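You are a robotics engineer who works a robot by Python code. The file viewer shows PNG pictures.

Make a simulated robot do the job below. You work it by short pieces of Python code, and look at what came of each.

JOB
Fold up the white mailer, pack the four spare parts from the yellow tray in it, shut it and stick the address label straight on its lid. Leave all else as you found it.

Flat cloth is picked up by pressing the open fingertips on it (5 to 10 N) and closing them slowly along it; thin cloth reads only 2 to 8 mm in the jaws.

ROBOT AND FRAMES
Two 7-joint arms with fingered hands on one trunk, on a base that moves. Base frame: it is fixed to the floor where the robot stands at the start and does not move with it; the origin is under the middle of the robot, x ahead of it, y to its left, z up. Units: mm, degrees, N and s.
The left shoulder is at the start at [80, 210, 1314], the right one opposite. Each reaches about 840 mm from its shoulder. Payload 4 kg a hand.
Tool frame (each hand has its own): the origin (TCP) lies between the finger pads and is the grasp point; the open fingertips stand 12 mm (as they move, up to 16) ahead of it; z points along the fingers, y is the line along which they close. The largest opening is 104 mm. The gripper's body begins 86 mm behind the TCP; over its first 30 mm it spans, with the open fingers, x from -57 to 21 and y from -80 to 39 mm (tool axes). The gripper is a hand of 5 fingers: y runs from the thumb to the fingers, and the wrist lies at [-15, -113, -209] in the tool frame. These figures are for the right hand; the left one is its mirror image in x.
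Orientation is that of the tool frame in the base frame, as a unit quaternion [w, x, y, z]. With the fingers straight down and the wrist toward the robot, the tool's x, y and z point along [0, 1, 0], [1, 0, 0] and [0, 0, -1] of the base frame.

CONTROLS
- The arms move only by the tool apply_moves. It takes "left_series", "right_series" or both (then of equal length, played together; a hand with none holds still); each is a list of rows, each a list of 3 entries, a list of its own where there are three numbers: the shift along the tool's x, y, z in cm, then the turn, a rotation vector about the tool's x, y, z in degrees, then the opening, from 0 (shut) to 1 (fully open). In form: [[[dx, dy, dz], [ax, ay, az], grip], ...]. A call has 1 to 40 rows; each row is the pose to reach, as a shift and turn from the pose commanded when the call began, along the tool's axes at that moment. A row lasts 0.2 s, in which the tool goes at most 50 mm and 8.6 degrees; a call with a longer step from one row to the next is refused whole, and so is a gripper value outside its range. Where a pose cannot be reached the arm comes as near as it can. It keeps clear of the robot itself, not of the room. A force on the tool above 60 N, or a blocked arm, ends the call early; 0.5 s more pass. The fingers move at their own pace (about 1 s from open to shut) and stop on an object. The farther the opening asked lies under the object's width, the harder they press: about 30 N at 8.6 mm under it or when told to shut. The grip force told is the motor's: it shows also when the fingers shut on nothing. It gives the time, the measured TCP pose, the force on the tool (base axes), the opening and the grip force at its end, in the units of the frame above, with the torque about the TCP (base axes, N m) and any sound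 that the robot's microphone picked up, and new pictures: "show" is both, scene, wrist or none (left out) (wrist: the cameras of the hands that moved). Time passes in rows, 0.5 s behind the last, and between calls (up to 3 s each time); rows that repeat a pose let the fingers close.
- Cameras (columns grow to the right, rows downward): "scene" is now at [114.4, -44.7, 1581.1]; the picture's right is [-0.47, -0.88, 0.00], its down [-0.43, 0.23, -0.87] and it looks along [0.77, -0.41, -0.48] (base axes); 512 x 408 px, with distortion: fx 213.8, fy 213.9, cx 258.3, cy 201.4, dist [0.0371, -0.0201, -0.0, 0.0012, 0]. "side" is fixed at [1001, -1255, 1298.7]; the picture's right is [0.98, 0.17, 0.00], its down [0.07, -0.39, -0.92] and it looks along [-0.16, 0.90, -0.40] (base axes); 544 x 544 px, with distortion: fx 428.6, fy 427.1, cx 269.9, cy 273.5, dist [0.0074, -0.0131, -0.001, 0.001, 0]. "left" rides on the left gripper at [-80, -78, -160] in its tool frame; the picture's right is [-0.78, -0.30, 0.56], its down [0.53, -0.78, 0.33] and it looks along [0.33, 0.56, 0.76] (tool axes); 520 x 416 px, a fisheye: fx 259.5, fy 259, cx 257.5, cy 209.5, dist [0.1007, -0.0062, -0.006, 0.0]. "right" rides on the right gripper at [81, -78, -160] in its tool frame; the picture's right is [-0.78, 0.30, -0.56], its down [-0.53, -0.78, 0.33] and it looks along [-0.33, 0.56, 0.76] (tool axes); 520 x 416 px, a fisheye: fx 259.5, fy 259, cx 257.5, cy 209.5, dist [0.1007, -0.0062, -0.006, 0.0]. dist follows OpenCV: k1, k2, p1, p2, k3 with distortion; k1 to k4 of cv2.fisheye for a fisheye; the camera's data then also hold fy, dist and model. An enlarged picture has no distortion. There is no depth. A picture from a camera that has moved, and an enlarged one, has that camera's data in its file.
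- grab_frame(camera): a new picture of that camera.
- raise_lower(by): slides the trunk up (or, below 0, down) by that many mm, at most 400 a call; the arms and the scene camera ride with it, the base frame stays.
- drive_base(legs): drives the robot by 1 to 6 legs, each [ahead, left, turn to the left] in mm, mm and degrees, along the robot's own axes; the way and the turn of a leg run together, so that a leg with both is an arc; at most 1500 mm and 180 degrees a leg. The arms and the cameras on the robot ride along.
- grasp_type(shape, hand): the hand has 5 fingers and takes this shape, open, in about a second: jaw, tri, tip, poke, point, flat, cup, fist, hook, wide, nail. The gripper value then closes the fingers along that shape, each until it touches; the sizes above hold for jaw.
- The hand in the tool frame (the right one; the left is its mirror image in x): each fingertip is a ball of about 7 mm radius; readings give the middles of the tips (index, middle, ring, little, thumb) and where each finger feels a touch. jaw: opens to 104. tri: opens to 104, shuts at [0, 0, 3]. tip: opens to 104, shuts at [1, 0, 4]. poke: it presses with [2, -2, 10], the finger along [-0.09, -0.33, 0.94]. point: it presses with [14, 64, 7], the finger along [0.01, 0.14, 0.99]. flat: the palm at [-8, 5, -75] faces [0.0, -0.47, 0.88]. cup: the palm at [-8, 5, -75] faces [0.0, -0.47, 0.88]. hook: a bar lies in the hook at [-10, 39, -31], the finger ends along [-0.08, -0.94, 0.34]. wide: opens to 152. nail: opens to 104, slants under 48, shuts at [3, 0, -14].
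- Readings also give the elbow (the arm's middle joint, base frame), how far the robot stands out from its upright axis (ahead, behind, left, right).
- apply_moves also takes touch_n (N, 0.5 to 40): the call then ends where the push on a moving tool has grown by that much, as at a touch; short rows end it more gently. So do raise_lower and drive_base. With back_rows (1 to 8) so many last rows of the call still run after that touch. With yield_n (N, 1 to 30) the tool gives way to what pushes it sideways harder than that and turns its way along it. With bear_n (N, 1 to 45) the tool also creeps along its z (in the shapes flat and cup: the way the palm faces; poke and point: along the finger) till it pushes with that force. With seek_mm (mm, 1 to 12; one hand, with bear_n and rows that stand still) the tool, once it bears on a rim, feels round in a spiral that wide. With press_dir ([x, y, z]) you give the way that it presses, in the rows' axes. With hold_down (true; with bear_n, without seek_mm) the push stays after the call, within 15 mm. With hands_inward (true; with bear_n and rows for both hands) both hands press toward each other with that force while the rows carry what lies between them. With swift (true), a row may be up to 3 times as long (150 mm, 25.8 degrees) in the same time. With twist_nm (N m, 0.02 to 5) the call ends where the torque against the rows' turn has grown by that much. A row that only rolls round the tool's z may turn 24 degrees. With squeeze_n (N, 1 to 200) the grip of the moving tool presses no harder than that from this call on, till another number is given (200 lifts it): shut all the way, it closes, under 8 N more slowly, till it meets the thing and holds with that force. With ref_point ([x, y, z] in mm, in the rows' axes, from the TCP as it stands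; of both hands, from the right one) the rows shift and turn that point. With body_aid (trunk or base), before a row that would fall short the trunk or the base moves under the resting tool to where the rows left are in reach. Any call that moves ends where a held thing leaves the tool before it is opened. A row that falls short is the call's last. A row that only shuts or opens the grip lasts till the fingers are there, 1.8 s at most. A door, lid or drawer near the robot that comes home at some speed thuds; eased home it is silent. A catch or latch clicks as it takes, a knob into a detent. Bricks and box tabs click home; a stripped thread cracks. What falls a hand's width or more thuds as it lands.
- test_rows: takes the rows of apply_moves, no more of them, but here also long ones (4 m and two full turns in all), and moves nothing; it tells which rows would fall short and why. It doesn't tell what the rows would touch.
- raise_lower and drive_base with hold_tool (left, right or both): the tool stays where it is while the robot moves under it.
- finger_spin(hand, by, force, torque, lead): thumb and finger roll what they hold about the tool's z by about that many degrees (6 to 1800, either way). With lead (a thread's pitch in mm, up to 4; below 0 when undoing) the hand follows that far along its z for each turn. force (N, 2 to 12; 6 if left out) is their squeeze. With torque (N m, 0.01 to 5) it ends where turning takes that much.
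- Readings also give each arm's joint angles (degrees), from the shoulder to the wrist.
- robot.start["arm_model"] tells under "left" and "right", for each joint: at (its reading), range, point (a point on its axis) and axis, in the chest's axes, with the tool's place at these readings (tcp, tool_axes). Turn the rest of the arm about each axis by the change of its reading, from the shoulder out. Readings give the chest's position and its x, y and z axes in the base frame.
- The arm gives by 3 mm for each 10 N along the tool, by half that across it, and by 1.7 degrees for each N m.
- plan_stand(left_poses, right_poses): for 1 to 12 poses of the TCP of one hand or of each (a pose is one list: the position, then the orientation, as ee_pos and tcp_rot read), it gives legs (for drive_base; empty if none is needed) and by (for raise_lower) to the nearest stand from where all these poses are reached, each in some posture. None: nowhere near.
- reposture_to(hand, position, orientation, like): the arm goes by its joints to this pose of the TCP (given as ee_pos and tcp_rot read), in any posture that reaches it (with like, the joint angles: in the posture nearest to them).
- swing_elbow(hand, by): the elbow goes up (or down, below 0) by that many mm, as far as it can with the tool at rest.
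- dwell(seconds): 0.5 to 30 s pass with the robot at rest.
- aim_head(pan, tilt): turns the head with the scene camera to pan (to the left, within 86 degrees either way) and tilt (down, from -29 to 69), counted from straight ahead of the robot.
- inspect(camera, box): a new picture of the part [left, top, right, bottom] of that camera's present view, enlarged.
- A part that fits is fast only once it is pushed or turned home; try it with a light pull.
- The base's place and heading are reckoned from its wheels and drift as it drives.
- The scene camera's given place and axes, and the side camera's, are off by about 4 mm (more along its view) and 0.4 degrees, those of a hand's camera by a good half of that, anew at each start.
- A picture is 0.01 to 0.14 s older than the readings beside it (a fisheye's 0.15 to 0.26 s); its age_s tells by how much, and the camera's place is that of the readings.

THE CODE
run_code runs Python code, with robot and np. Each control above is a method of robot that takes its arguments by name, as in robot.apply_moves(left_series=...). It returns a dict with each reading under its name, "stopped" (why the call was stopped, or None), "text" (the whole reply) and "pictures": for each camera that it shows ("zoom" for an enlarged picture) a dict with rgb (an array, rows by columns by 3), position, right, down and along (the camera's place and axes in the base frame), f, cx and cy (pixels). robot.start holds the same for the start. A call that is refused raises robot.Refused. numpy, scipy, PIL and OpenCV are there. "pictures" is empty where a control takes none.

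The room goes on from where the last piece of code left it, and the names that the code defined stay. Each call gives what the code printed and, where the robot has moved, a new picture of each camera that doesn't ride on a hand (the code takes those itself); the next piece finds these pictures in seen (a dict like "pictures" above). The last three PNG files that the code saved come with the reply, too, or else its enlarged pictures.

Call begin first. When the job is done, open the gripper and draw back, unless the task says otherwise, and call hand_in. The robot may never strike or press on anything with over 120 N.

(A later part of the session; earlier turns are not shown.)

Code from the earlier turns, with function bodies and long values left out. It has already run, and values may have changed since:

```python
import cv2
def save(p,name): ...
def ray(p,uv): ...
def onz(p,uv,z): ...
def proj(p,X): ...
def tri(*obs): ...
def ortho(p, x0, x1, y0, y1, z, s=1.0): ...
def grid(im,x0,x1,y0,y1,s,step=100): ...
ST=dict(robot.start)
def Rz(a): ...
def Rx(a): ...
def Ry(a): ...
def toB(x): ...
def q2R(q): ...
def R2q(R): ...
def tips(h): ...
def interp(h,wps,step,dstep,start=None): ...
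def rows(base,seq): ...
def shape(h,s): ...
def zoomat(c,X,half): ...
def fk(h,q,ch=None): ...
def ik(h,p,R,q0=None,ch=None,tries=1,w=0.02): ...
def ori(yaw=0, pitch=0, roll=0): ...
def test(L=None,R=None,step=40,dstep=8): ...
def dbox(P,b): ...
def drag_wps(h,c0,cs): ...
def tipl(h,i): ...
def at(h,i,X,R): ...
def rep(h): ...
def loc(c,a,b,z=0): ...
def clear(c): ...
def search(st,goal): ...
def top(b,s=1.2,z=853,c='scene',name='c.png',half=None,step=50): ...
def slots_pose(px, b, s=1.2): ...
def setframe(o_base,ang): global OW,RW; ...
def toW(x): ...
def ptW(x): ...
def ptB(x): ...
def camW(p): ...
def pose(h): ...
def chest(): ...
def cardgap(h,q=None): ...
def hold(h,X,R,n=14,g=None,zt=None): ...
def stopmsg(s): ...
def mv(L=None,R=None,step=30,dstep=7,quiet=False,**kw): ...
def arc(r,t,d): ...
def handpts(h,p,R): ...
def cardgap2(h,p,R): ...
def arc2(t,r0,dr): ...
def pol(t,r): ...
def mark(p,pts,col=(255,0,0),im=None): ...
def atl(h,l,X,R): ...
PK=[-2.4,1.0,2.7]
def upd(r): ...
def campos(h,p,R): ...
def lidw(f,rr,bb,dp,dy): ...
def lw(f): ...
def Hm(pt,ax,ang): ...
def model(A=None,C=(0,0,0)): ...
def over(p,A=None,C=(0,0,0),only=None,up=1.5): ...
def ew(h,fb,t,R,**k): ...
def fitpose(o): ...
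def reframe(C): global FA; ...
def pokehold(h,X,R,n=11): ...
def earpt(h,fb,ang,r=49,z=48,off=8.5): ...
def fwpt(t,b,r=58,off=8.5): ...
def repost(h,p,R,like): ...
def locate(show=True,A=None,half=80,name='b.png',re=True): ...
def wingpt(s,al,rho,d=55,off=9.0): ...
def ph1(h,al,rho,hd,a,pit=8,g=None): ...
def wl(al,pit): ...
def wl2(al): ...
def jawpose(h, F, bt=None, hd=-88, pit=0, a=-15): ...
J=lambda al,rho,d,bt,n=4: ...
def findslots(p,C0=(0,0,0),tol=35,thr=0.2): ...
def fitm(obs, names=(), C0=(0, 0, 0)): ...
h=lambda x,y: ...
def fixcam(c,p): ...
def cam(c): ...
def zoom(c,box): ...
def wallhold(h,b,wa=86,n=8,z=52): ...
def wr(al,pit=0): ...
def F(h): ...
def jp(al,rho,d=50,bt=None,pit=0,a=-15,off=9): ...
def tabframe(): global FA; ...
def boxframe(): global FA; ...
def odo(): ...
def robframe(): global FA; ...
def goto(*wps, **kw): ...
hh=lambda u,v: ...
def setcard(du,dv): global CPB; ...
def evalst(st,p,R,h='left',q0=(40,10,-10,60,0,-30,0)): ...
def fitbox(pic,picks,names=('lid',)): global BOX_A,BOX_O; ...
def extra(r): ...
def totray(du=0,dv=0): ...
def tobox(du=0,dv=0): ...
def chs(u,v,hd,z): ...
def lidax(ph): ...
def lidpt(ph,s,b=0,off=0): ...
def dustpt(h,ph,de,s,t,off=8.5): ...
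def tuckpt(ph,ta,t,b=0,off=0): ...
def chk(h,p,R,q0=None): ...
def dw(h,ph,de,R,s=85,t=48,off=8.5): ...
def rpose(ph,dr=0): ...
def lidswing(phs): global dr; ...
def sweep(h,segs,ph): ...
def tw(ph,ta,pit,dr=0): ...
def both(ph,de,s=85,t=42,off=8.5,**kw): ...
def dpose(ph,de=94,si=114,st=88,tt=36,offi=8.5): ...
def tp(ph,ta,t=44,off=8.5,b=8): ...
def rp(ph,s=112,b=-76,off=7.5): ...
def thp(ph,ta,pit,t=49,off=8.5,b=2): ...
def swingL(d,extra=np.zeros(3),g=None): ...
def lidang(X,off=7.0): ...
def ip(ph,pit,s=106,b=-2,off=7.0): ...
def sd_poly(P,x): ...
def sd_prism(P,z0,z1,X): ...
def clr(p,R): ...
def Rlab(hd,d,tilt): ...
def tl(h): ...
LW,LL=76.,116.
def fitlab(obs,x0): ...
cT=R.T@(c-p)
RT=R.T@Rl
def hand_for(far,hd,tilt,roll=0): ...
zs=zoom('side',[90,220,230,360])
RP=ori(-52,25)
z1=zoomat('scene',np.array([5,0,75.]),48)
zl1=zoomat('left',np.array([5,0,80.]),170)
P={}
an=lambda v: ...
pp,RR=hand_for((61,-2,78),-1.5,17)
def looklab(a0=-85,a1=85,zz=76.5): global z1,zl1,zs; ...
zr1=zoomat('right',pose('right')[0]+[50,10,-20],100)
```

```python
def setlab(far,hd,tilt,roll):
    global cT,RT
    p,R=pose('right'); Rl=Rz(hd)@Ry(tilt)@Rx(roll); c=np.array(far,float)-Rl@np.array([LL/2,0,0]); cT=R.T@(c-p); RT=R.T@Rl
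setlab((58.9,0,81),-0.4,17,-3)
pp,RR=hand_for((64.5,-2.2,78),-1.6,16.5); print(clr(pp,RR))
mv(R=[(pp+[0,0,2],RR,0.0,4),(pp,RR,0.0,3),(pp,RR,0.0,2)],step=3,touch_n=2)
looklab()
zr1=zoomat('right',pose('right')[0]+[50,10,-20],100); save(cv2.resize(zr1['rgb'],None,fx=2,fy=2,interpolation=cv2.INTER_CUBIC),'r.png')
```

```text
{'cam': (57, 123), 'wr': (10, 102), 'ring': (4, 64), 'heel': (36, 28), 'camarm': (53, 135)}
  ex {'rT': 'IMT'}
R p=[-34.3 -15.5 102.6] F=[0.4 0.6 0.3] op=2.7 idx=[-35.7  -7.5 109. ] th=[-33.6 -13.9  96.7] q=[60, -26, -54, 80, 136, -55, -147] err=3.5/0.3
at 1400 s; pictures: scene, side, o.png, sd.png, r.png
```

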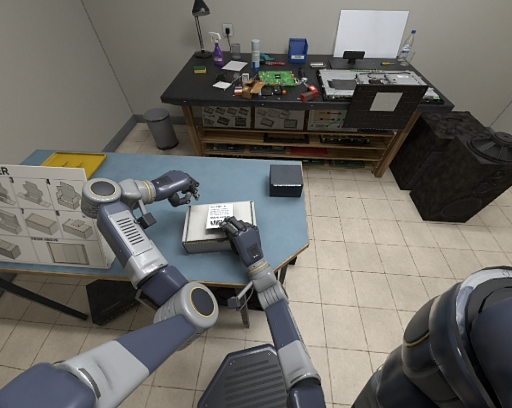

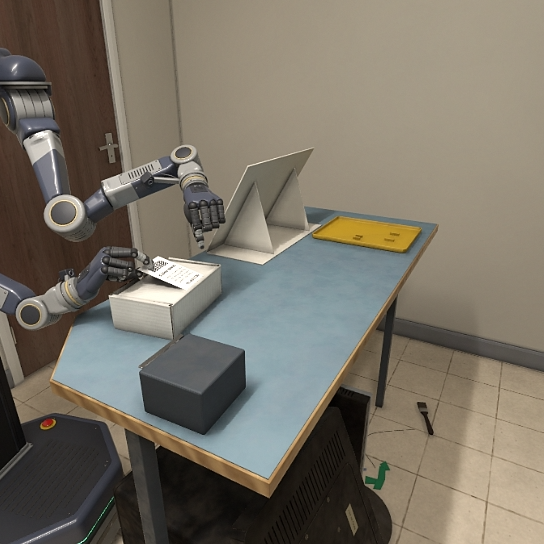

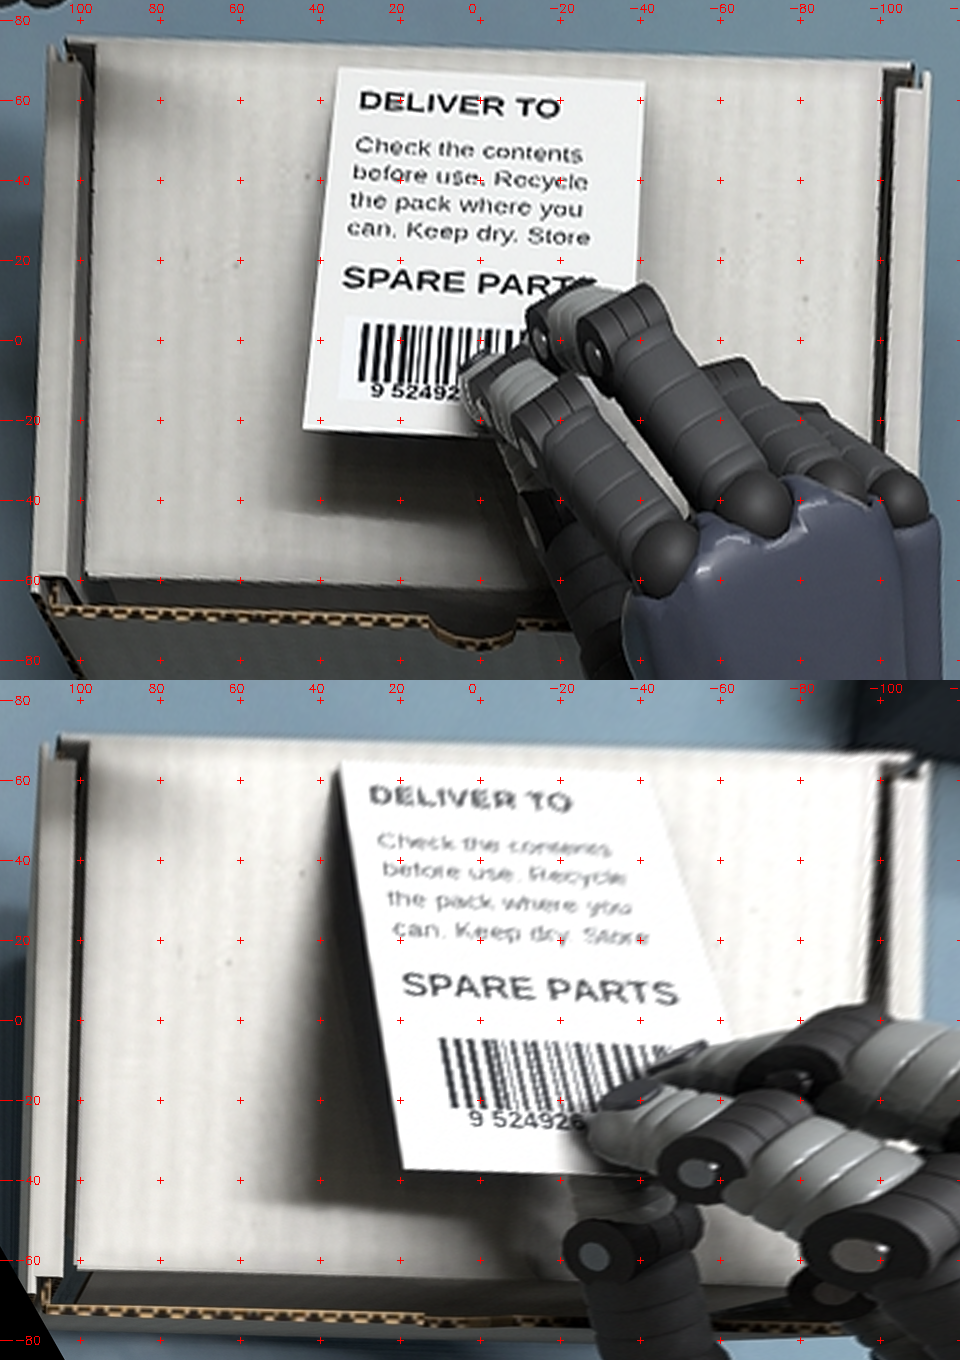

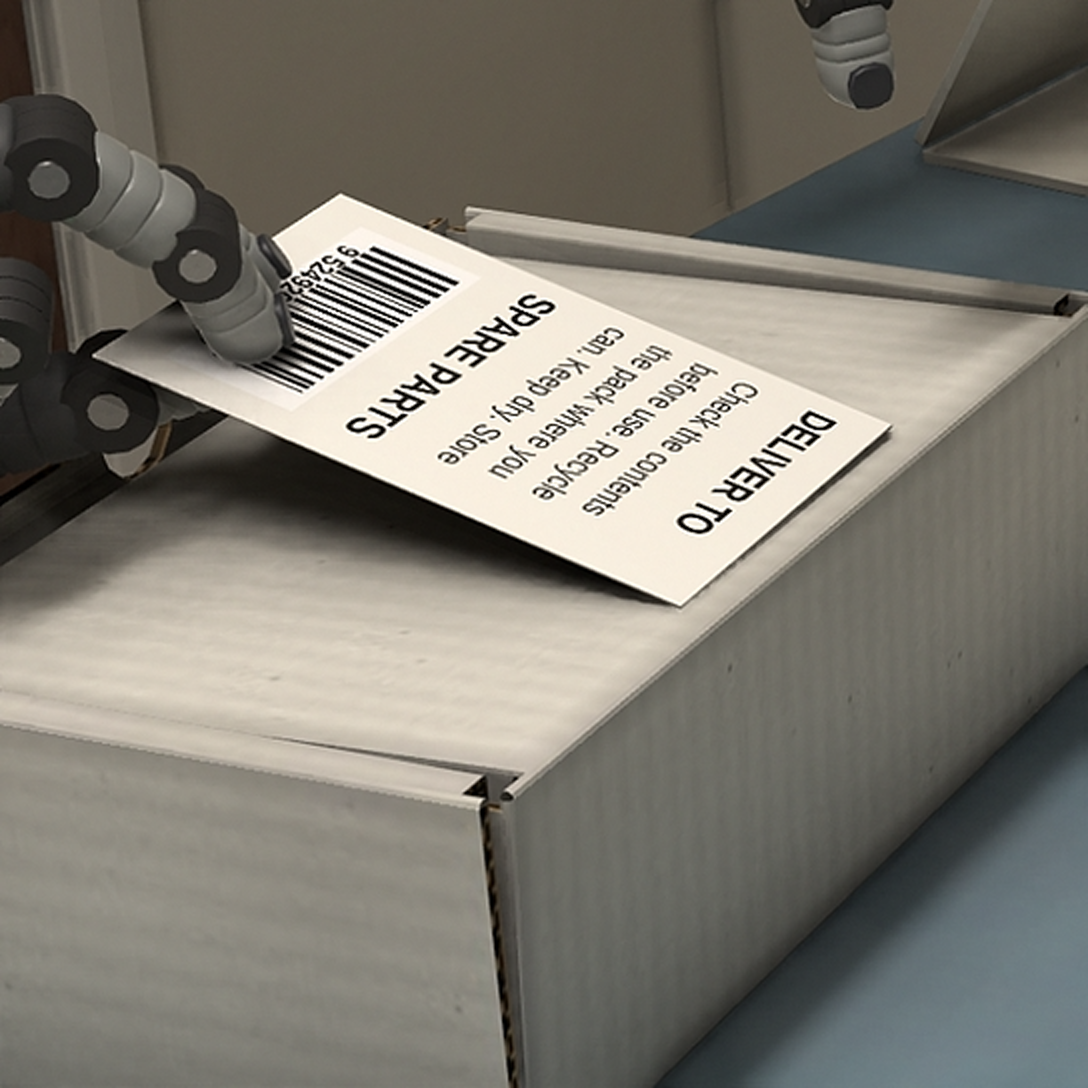

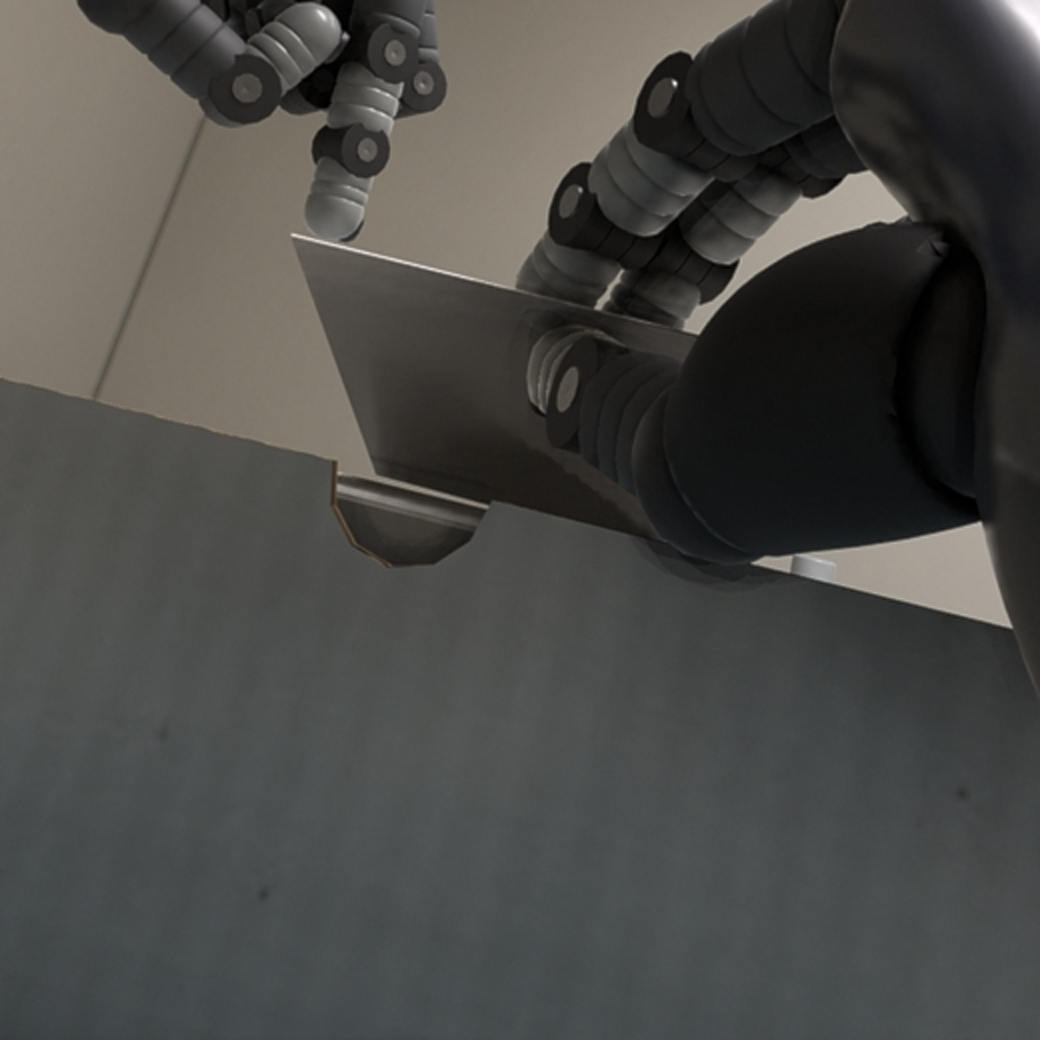

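```python
mv(L=[(*atl('left',PK,(57,5,120),RP),None,1),(*atl('left',PK,(57,-2,92),RP),None,4),(*atl('left',PK,(57,-2,92),RP),None,2)],step=12)
z1=zoomat('scene',np.array([25,0,75.]),36); zl1=zoomat('left',np.array([45,0,80.]),90); zs=zoom('side',[150,250,220,320])
for p_,n in((zl1,'l'),(z1,'z'),(zs,'sd')): save(cv2.resize(p_['rgb'],None,fx=2,fy=2,interpolation=cv2.INTER_CUBIC),n+'.png')
```

```text
ex {'rT': 'IMT'}
L p=[58.   0.1 94.8] F=[ 0.4 -0.5  0.1] op=0.1 idx=[58.  -2.9 92.8] th=[ 41.2  12.4 130.2] q=[-40, 39, 57, 82, 27, -84, -72] err=1.3/0.5
at 1402 s; pictures: scene, side, l.png, z.png, sd.png
```

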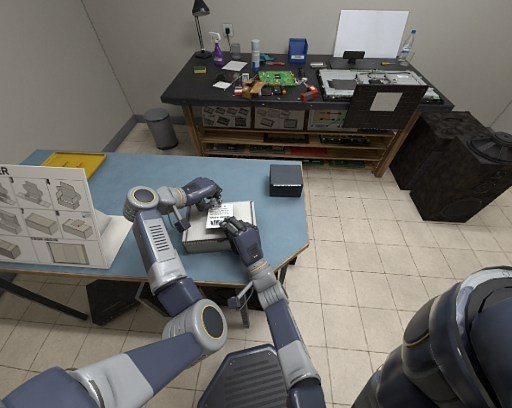

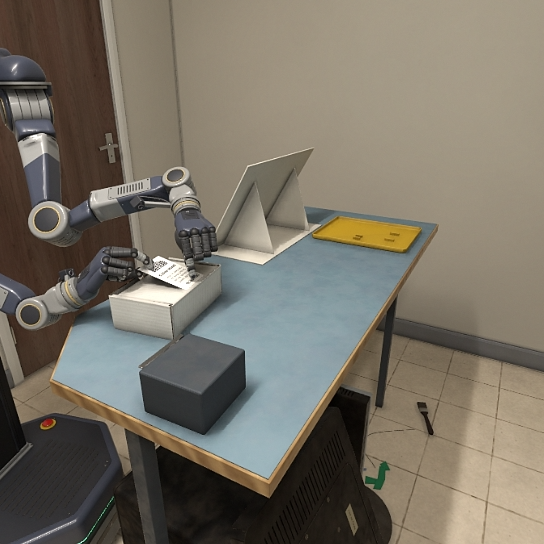

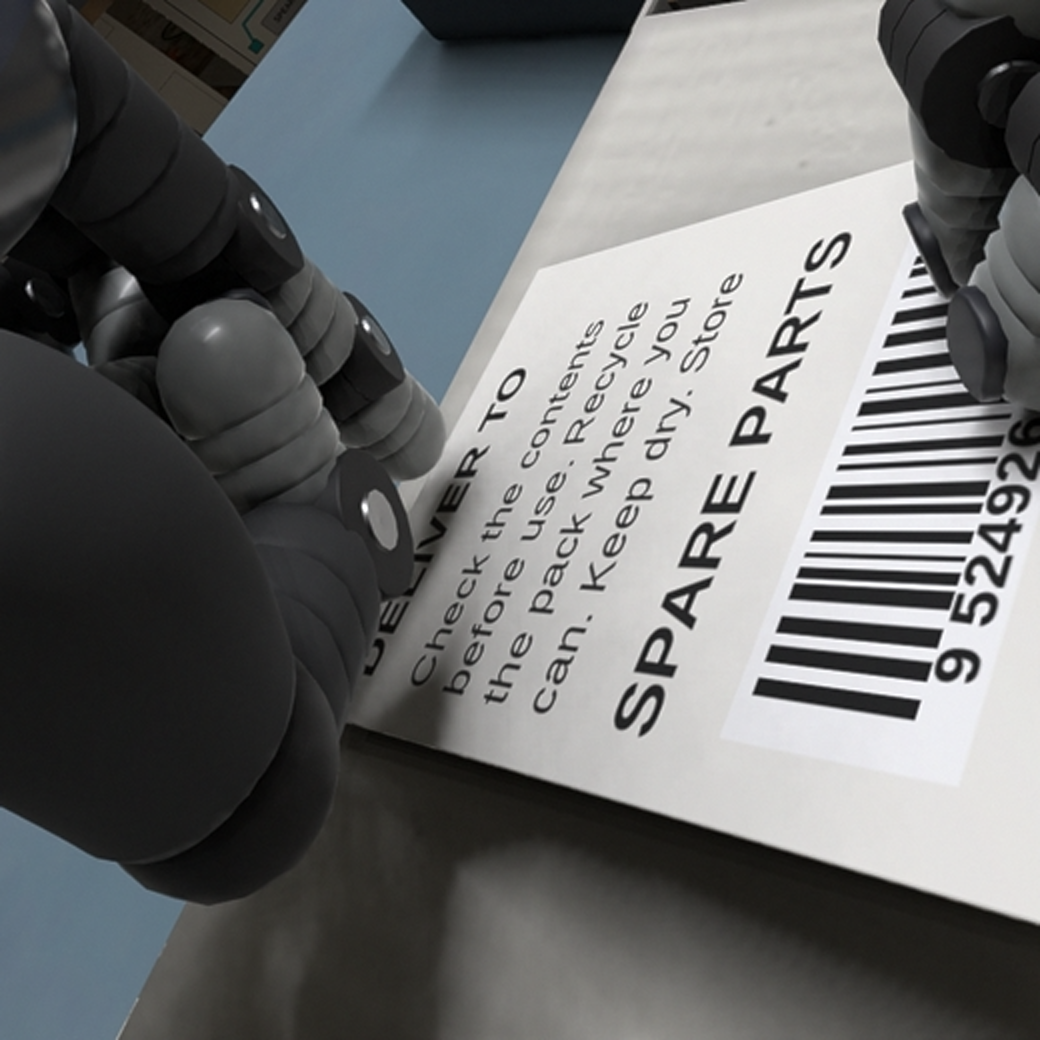

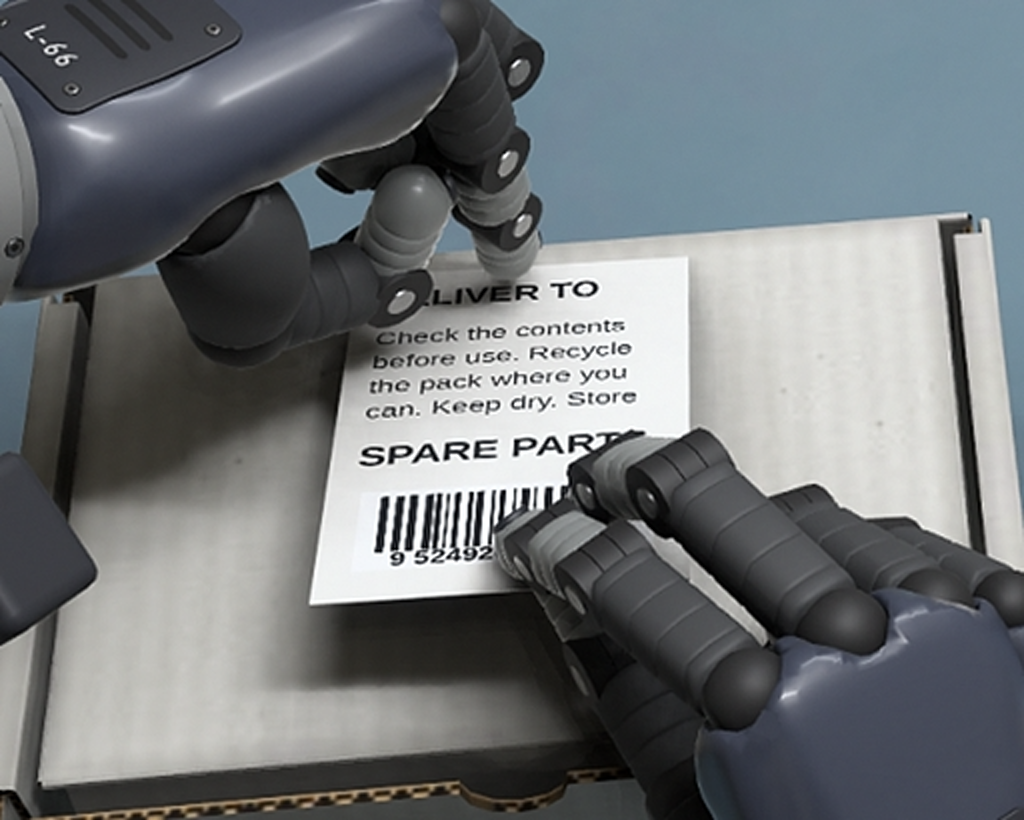

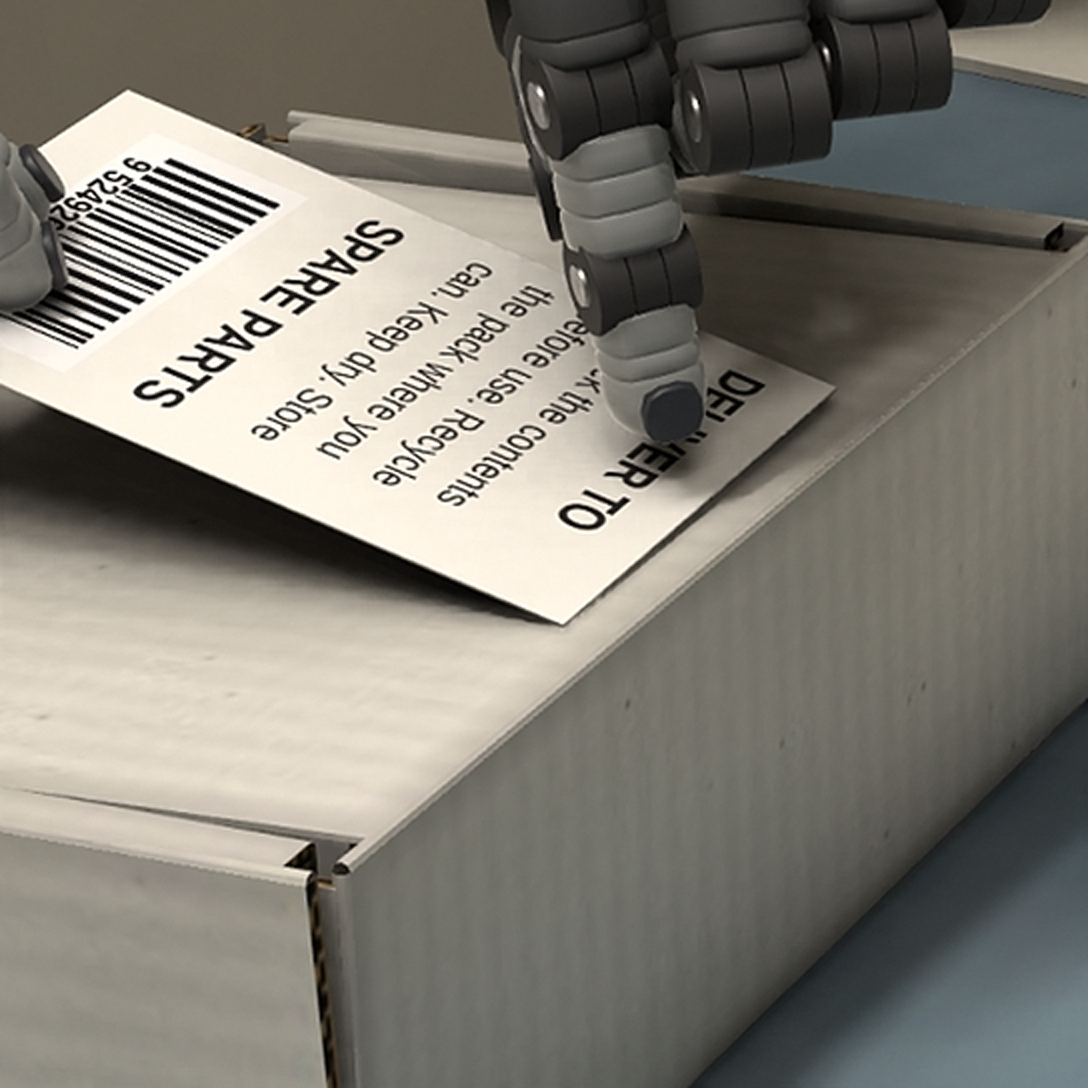

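```python
p,R=pose('left')
r=mv(L=[(p+[0,0,-11],R,None,22)],step=0.6,touch_n=1.5)
r=upd(robot.dwell(seconds=0.6)); print(toW(r['left_mean force']),toW(r['right_mean force']),r.get('left_touch'),rep('left'))
z1=zoomat('scene',np.array([25,0,75.]),36); zs=zoom('side',[140,240,220,320])
for p_,n in((z1,'z'),(zs,'sd')): save(cv2.resize(p_['rgb'],None,fx=2,fy=2,interpolation=cv2.INTER_CUBIC),n+'.png')
```

```text
ex {'lT': 'I', 'rT': 'IMT'}
  STOP stopped in row 19 (left hand): the force on the tool changed by as much as was asked of 22
L p=[60.1  0.4 88.5] F=[ 0.1 -0.8  1.4] op=0.1 idx=[58.3 -0.8 86.1] th=[ 43.3  12.7 123.9] q=[-40, 38, 57, 81, 28, -83, -73] err=5.2/0.0
[ 0.  -0.   0.8] [0.  0.  0.2] [[-4.5, -2.9, 7.4], None, None, None, None] L p=[60.   0.7 88.4] F=[ 0.9 -0.   0. ] op=0.1 idx=[59.2 -2.4 85.9] th=[ 43.2  13.  123.8] q=[-40, 38, 57, 81, 28, -83, -73]
at 1407 s; pictures: scene, side, z.png, sd.png
```

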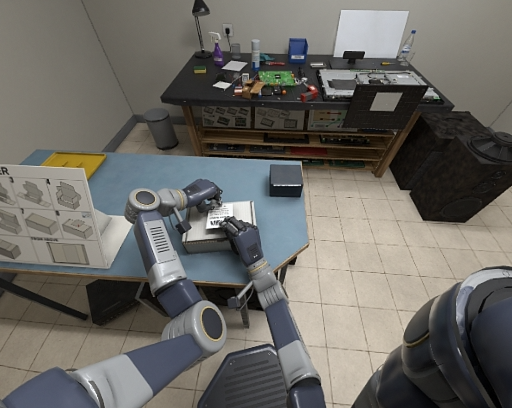

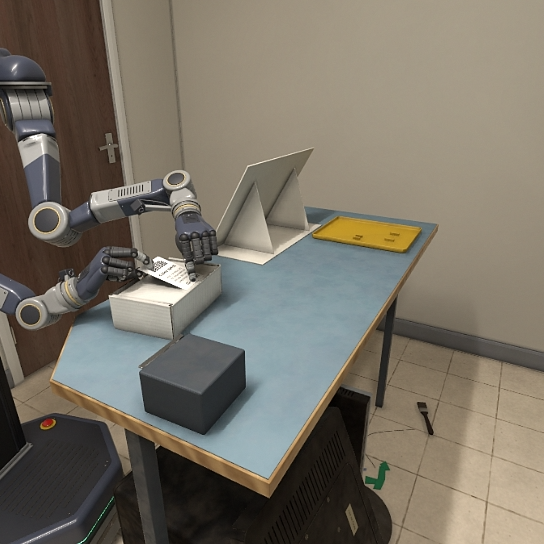

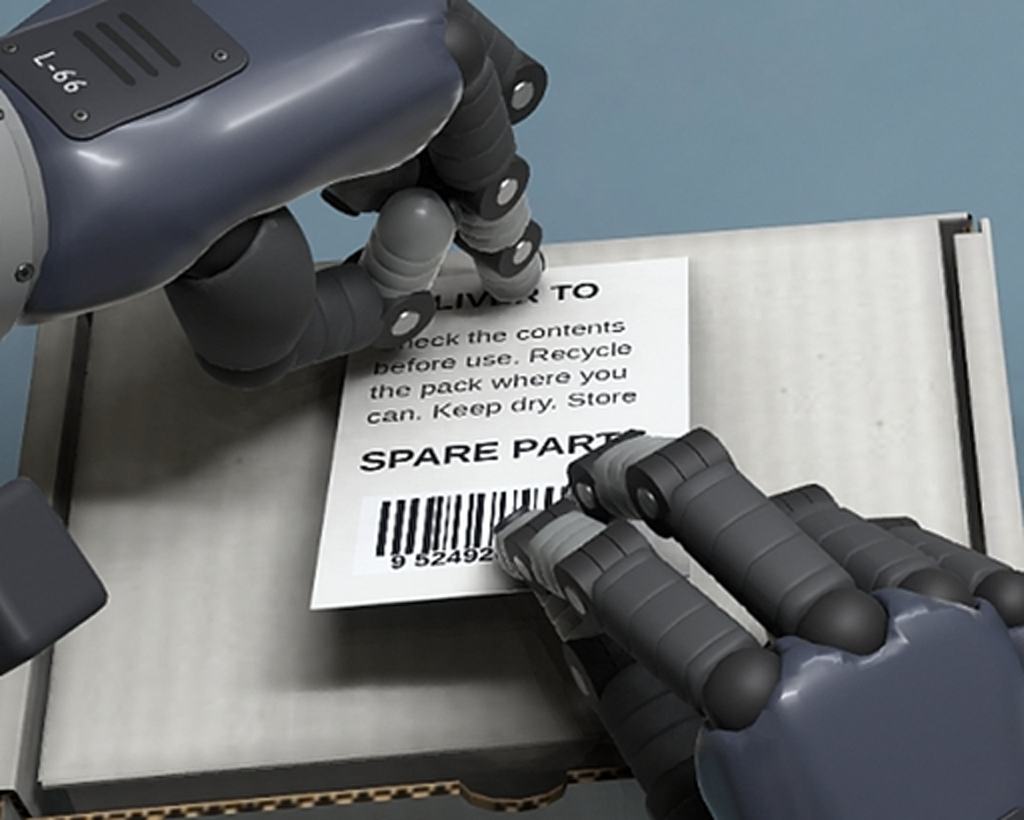

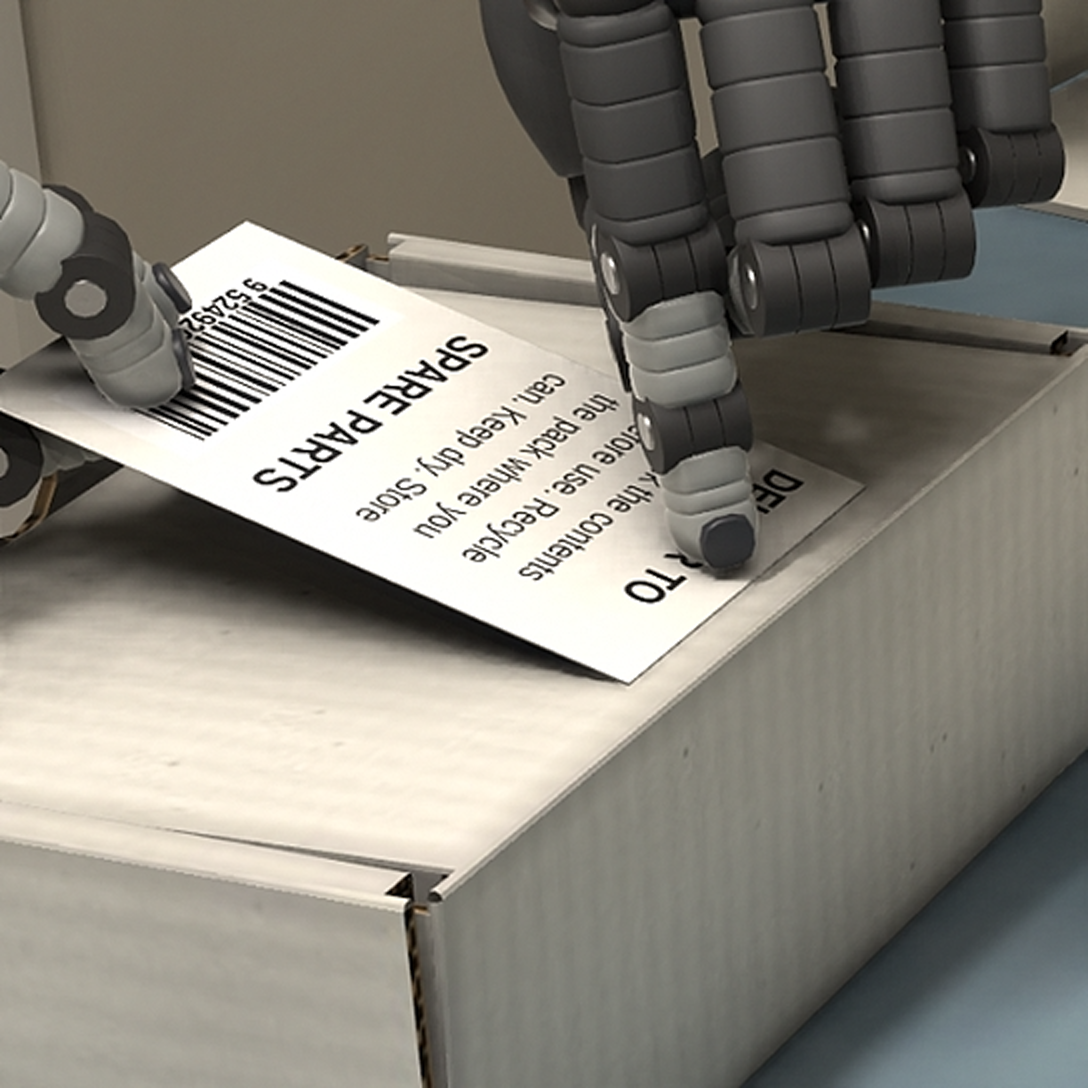

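```python
p,R=pose('left')
r=mv(L=[(p,R,None,6)],bear_n=2,hold_down=True,press_dir=list(R.T@np.array([0,0,-1.])))
print(toW(r['left_mean force']))
p,R=pose('right')
r=mv(R=[(p+[0,0,3],R,0.13,5),(p+[0,0,3],R,0.13,2)])
print(tl('right').tolist(),ST['right_touch'],rep('left'))
z1=zoomat('scene',np.array([5,0,75.]),42); zs=zoom('side',[120,235,220,335]); zr1=zoomat('right',pose('right')[0]+[50,10,-20],100)
for p_,n in((z1,'z'),(zs,'sd'),(zr1,'r')): save(cv2.resize(p_['rgb'],None,fx=2,fy=2,interpolation=cv2.INTER_CUBIC),n+'.png')
```

```text
ex {'lT': 'I', 'rT': 'IMT'}
L p=[57.9  1.2 85.3] F=[-0.4  0.2  2.4] op=0.1 idx=[59.6 -4.8 83.4] th=[ 41.1  13.5 120.6] q=[-40, 38, 57, 80, 28, -82, -73] err=3.7/0.1
[0.2 0.  1.7]
  ex {'lT': 'I'}
R p=[-35.7 -15.3 106.9] F=[0.4 0.1 0.2] op=11.9 idx=[-35.4  -8.1 117.3] th=[-36.4 -14.1  95. ] q=[59, -27, -54, 80, 136, -54, -146] err=1.7/0.3
Traceback (most recent call last):
  File "code235", line 7, in <module>
    print(tl('right').tolist(),ST['right_touch'],rep('left'))
                               ~~^^^^^^^^^^^^^^^
KeyError: 'right_touch'
at 1411 s; pictures: scene, side
```

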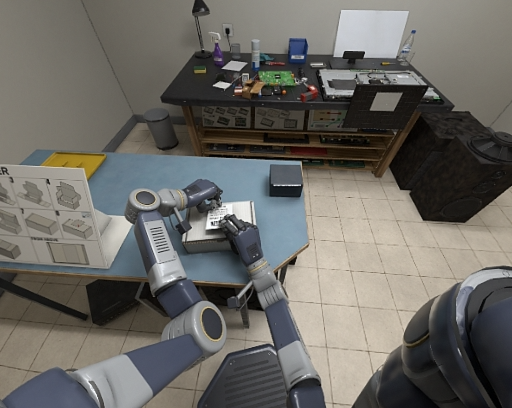

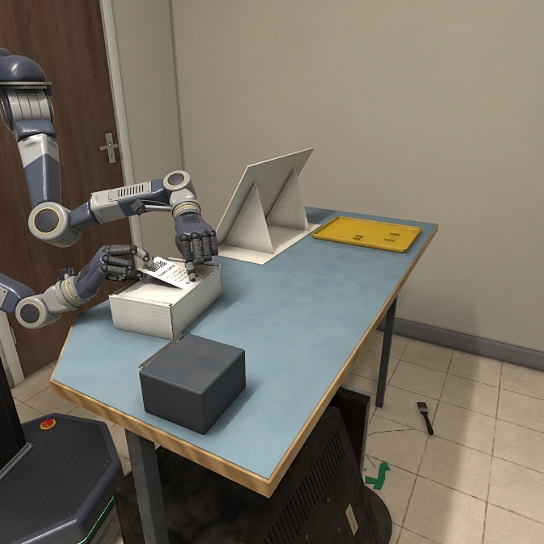

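```python
print(rep('left'))
def look3():
    global z1,zs,zr1
    z1=zoomat('scene',np.array([5,0,75.]),42); zs=zoom('side',[120,235,220,335]); zr1=zoomat('right',pose('right')[0]+[50,10,-20],100)
    for p_,n in((z1,'z'),(zs,'sd'),(zr1,'r')): save(cv2.resize(p_['rgb'],None,fx=2,fy=2,interpolation=cv2.INTER_CUBIC),n+'.png')
look3()
```

```text
L p=[58.4  0.5 86.2] F=[ 0.6 -0.4  2.5] op=0.1 idx=[57.7 -1.4 84. ] th=[ 41.6  12.8 121.6] q=[-40, 38, 57, 81, 28, -82, -73]
at 1411 s; pictures: z.png, sd.png, r.png
```

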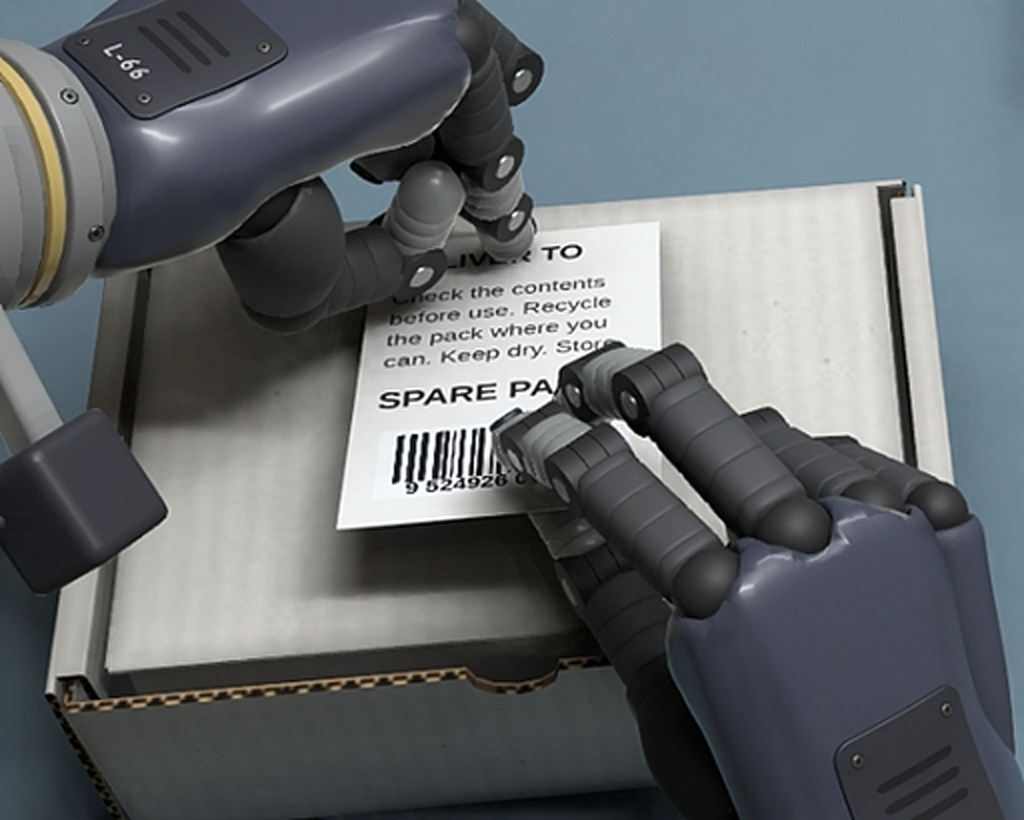

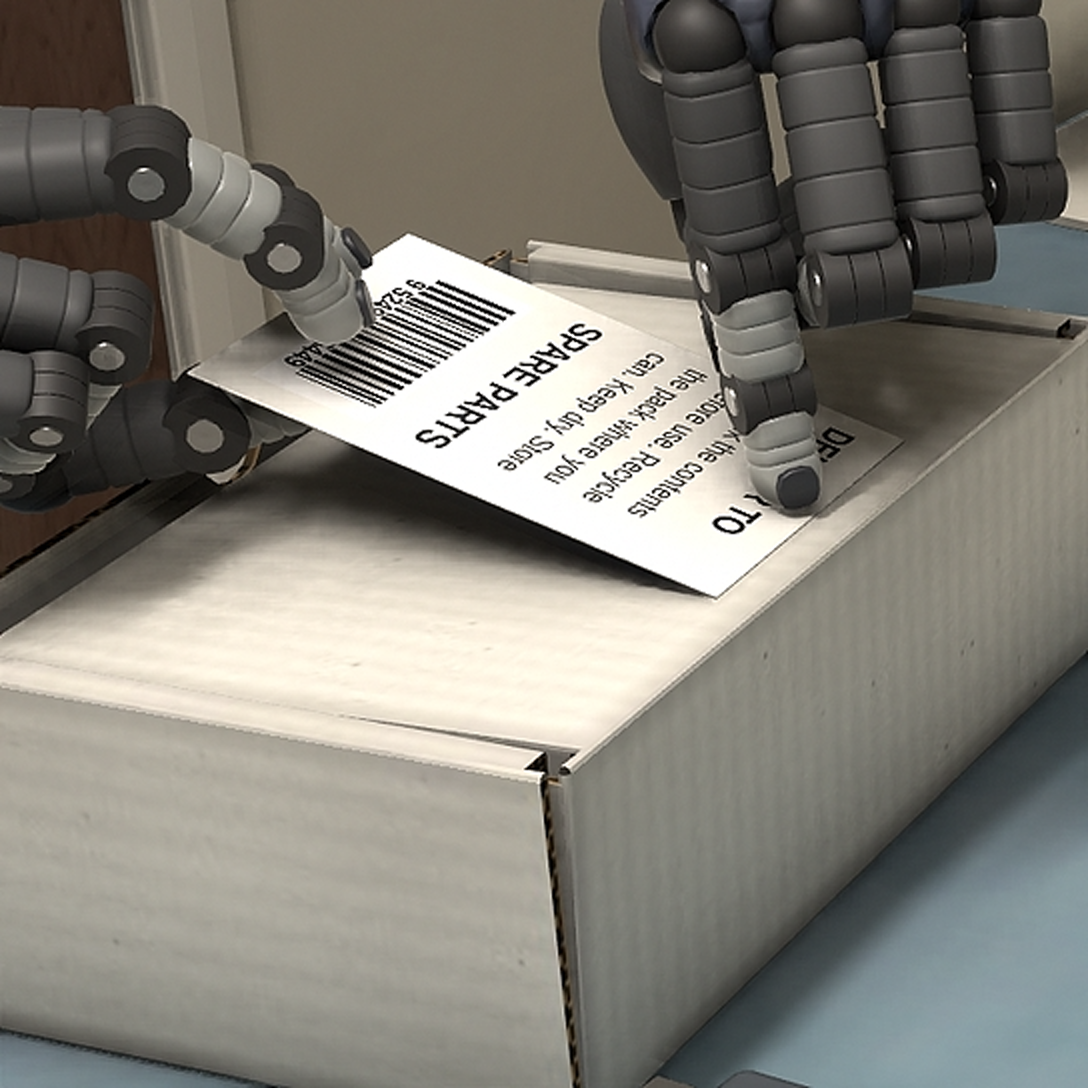

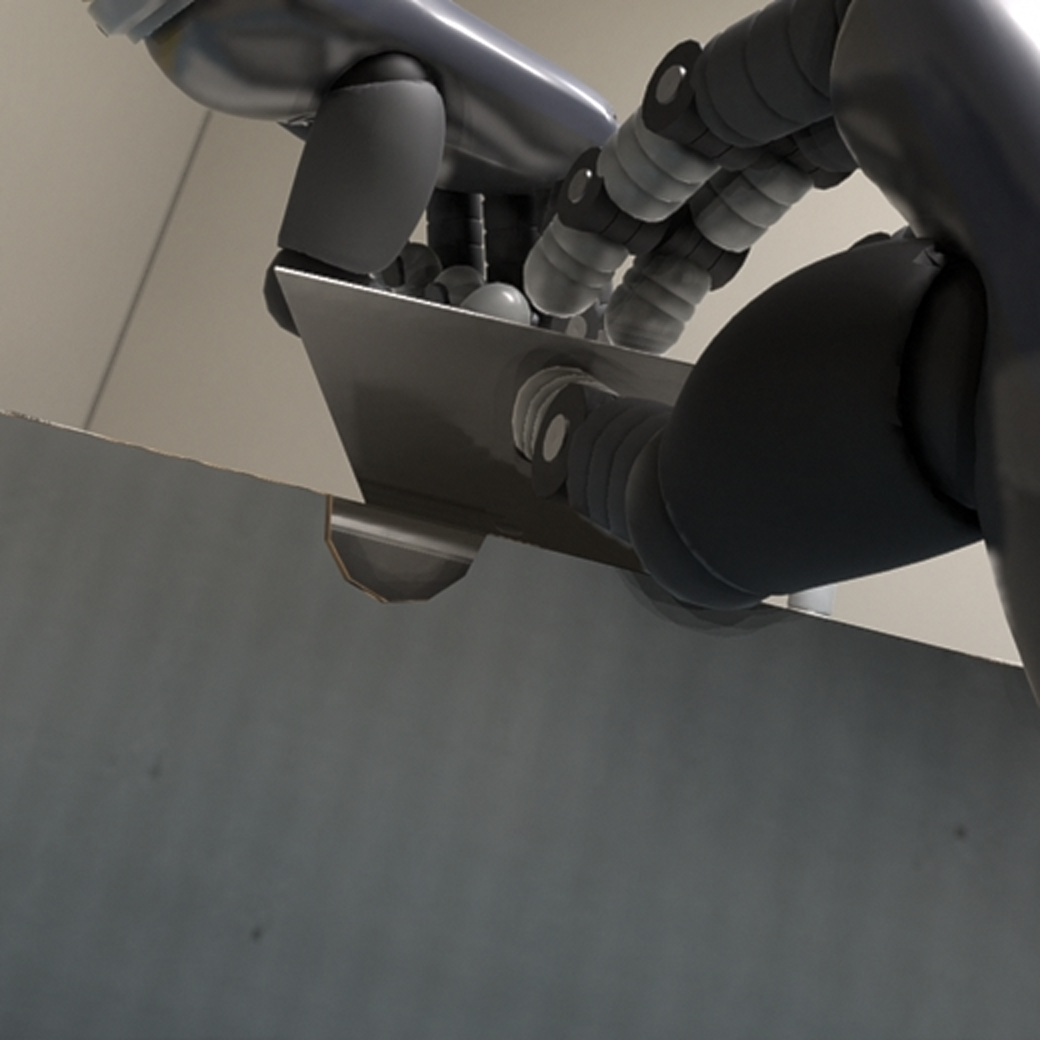

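```python
p,R=pose('right')
r=mv(R=[(p+[-30,-2,0],R,0.13,15),(p+[-30,-2,0],R,0.13,2)],step=2)
print(rep('left')); look3()
```

```text
ex {'lT': 'I'}
R p=[-65.8 -18.5 107.4] F=[-0.3 -0.5 -0.1] op=15.5 idx=[-63.  -10.2 120.8] th=[-68.3 -15.9  91.6] q=[73, -43, -43, 84, 111, -72, -136] err=1.2/0.2
L p=[57.7  0.7 84.6] F=[ 0.4 -0.6  1.5] op=0.1 idx=[57.  -1.1 82.4] th=[ 40.9  13.  120. ] q=[-40, 38, 57, 80, 28, -82, -73]
at 1415 s; pictures: scene, side, z.png, sd.png, r.png
```

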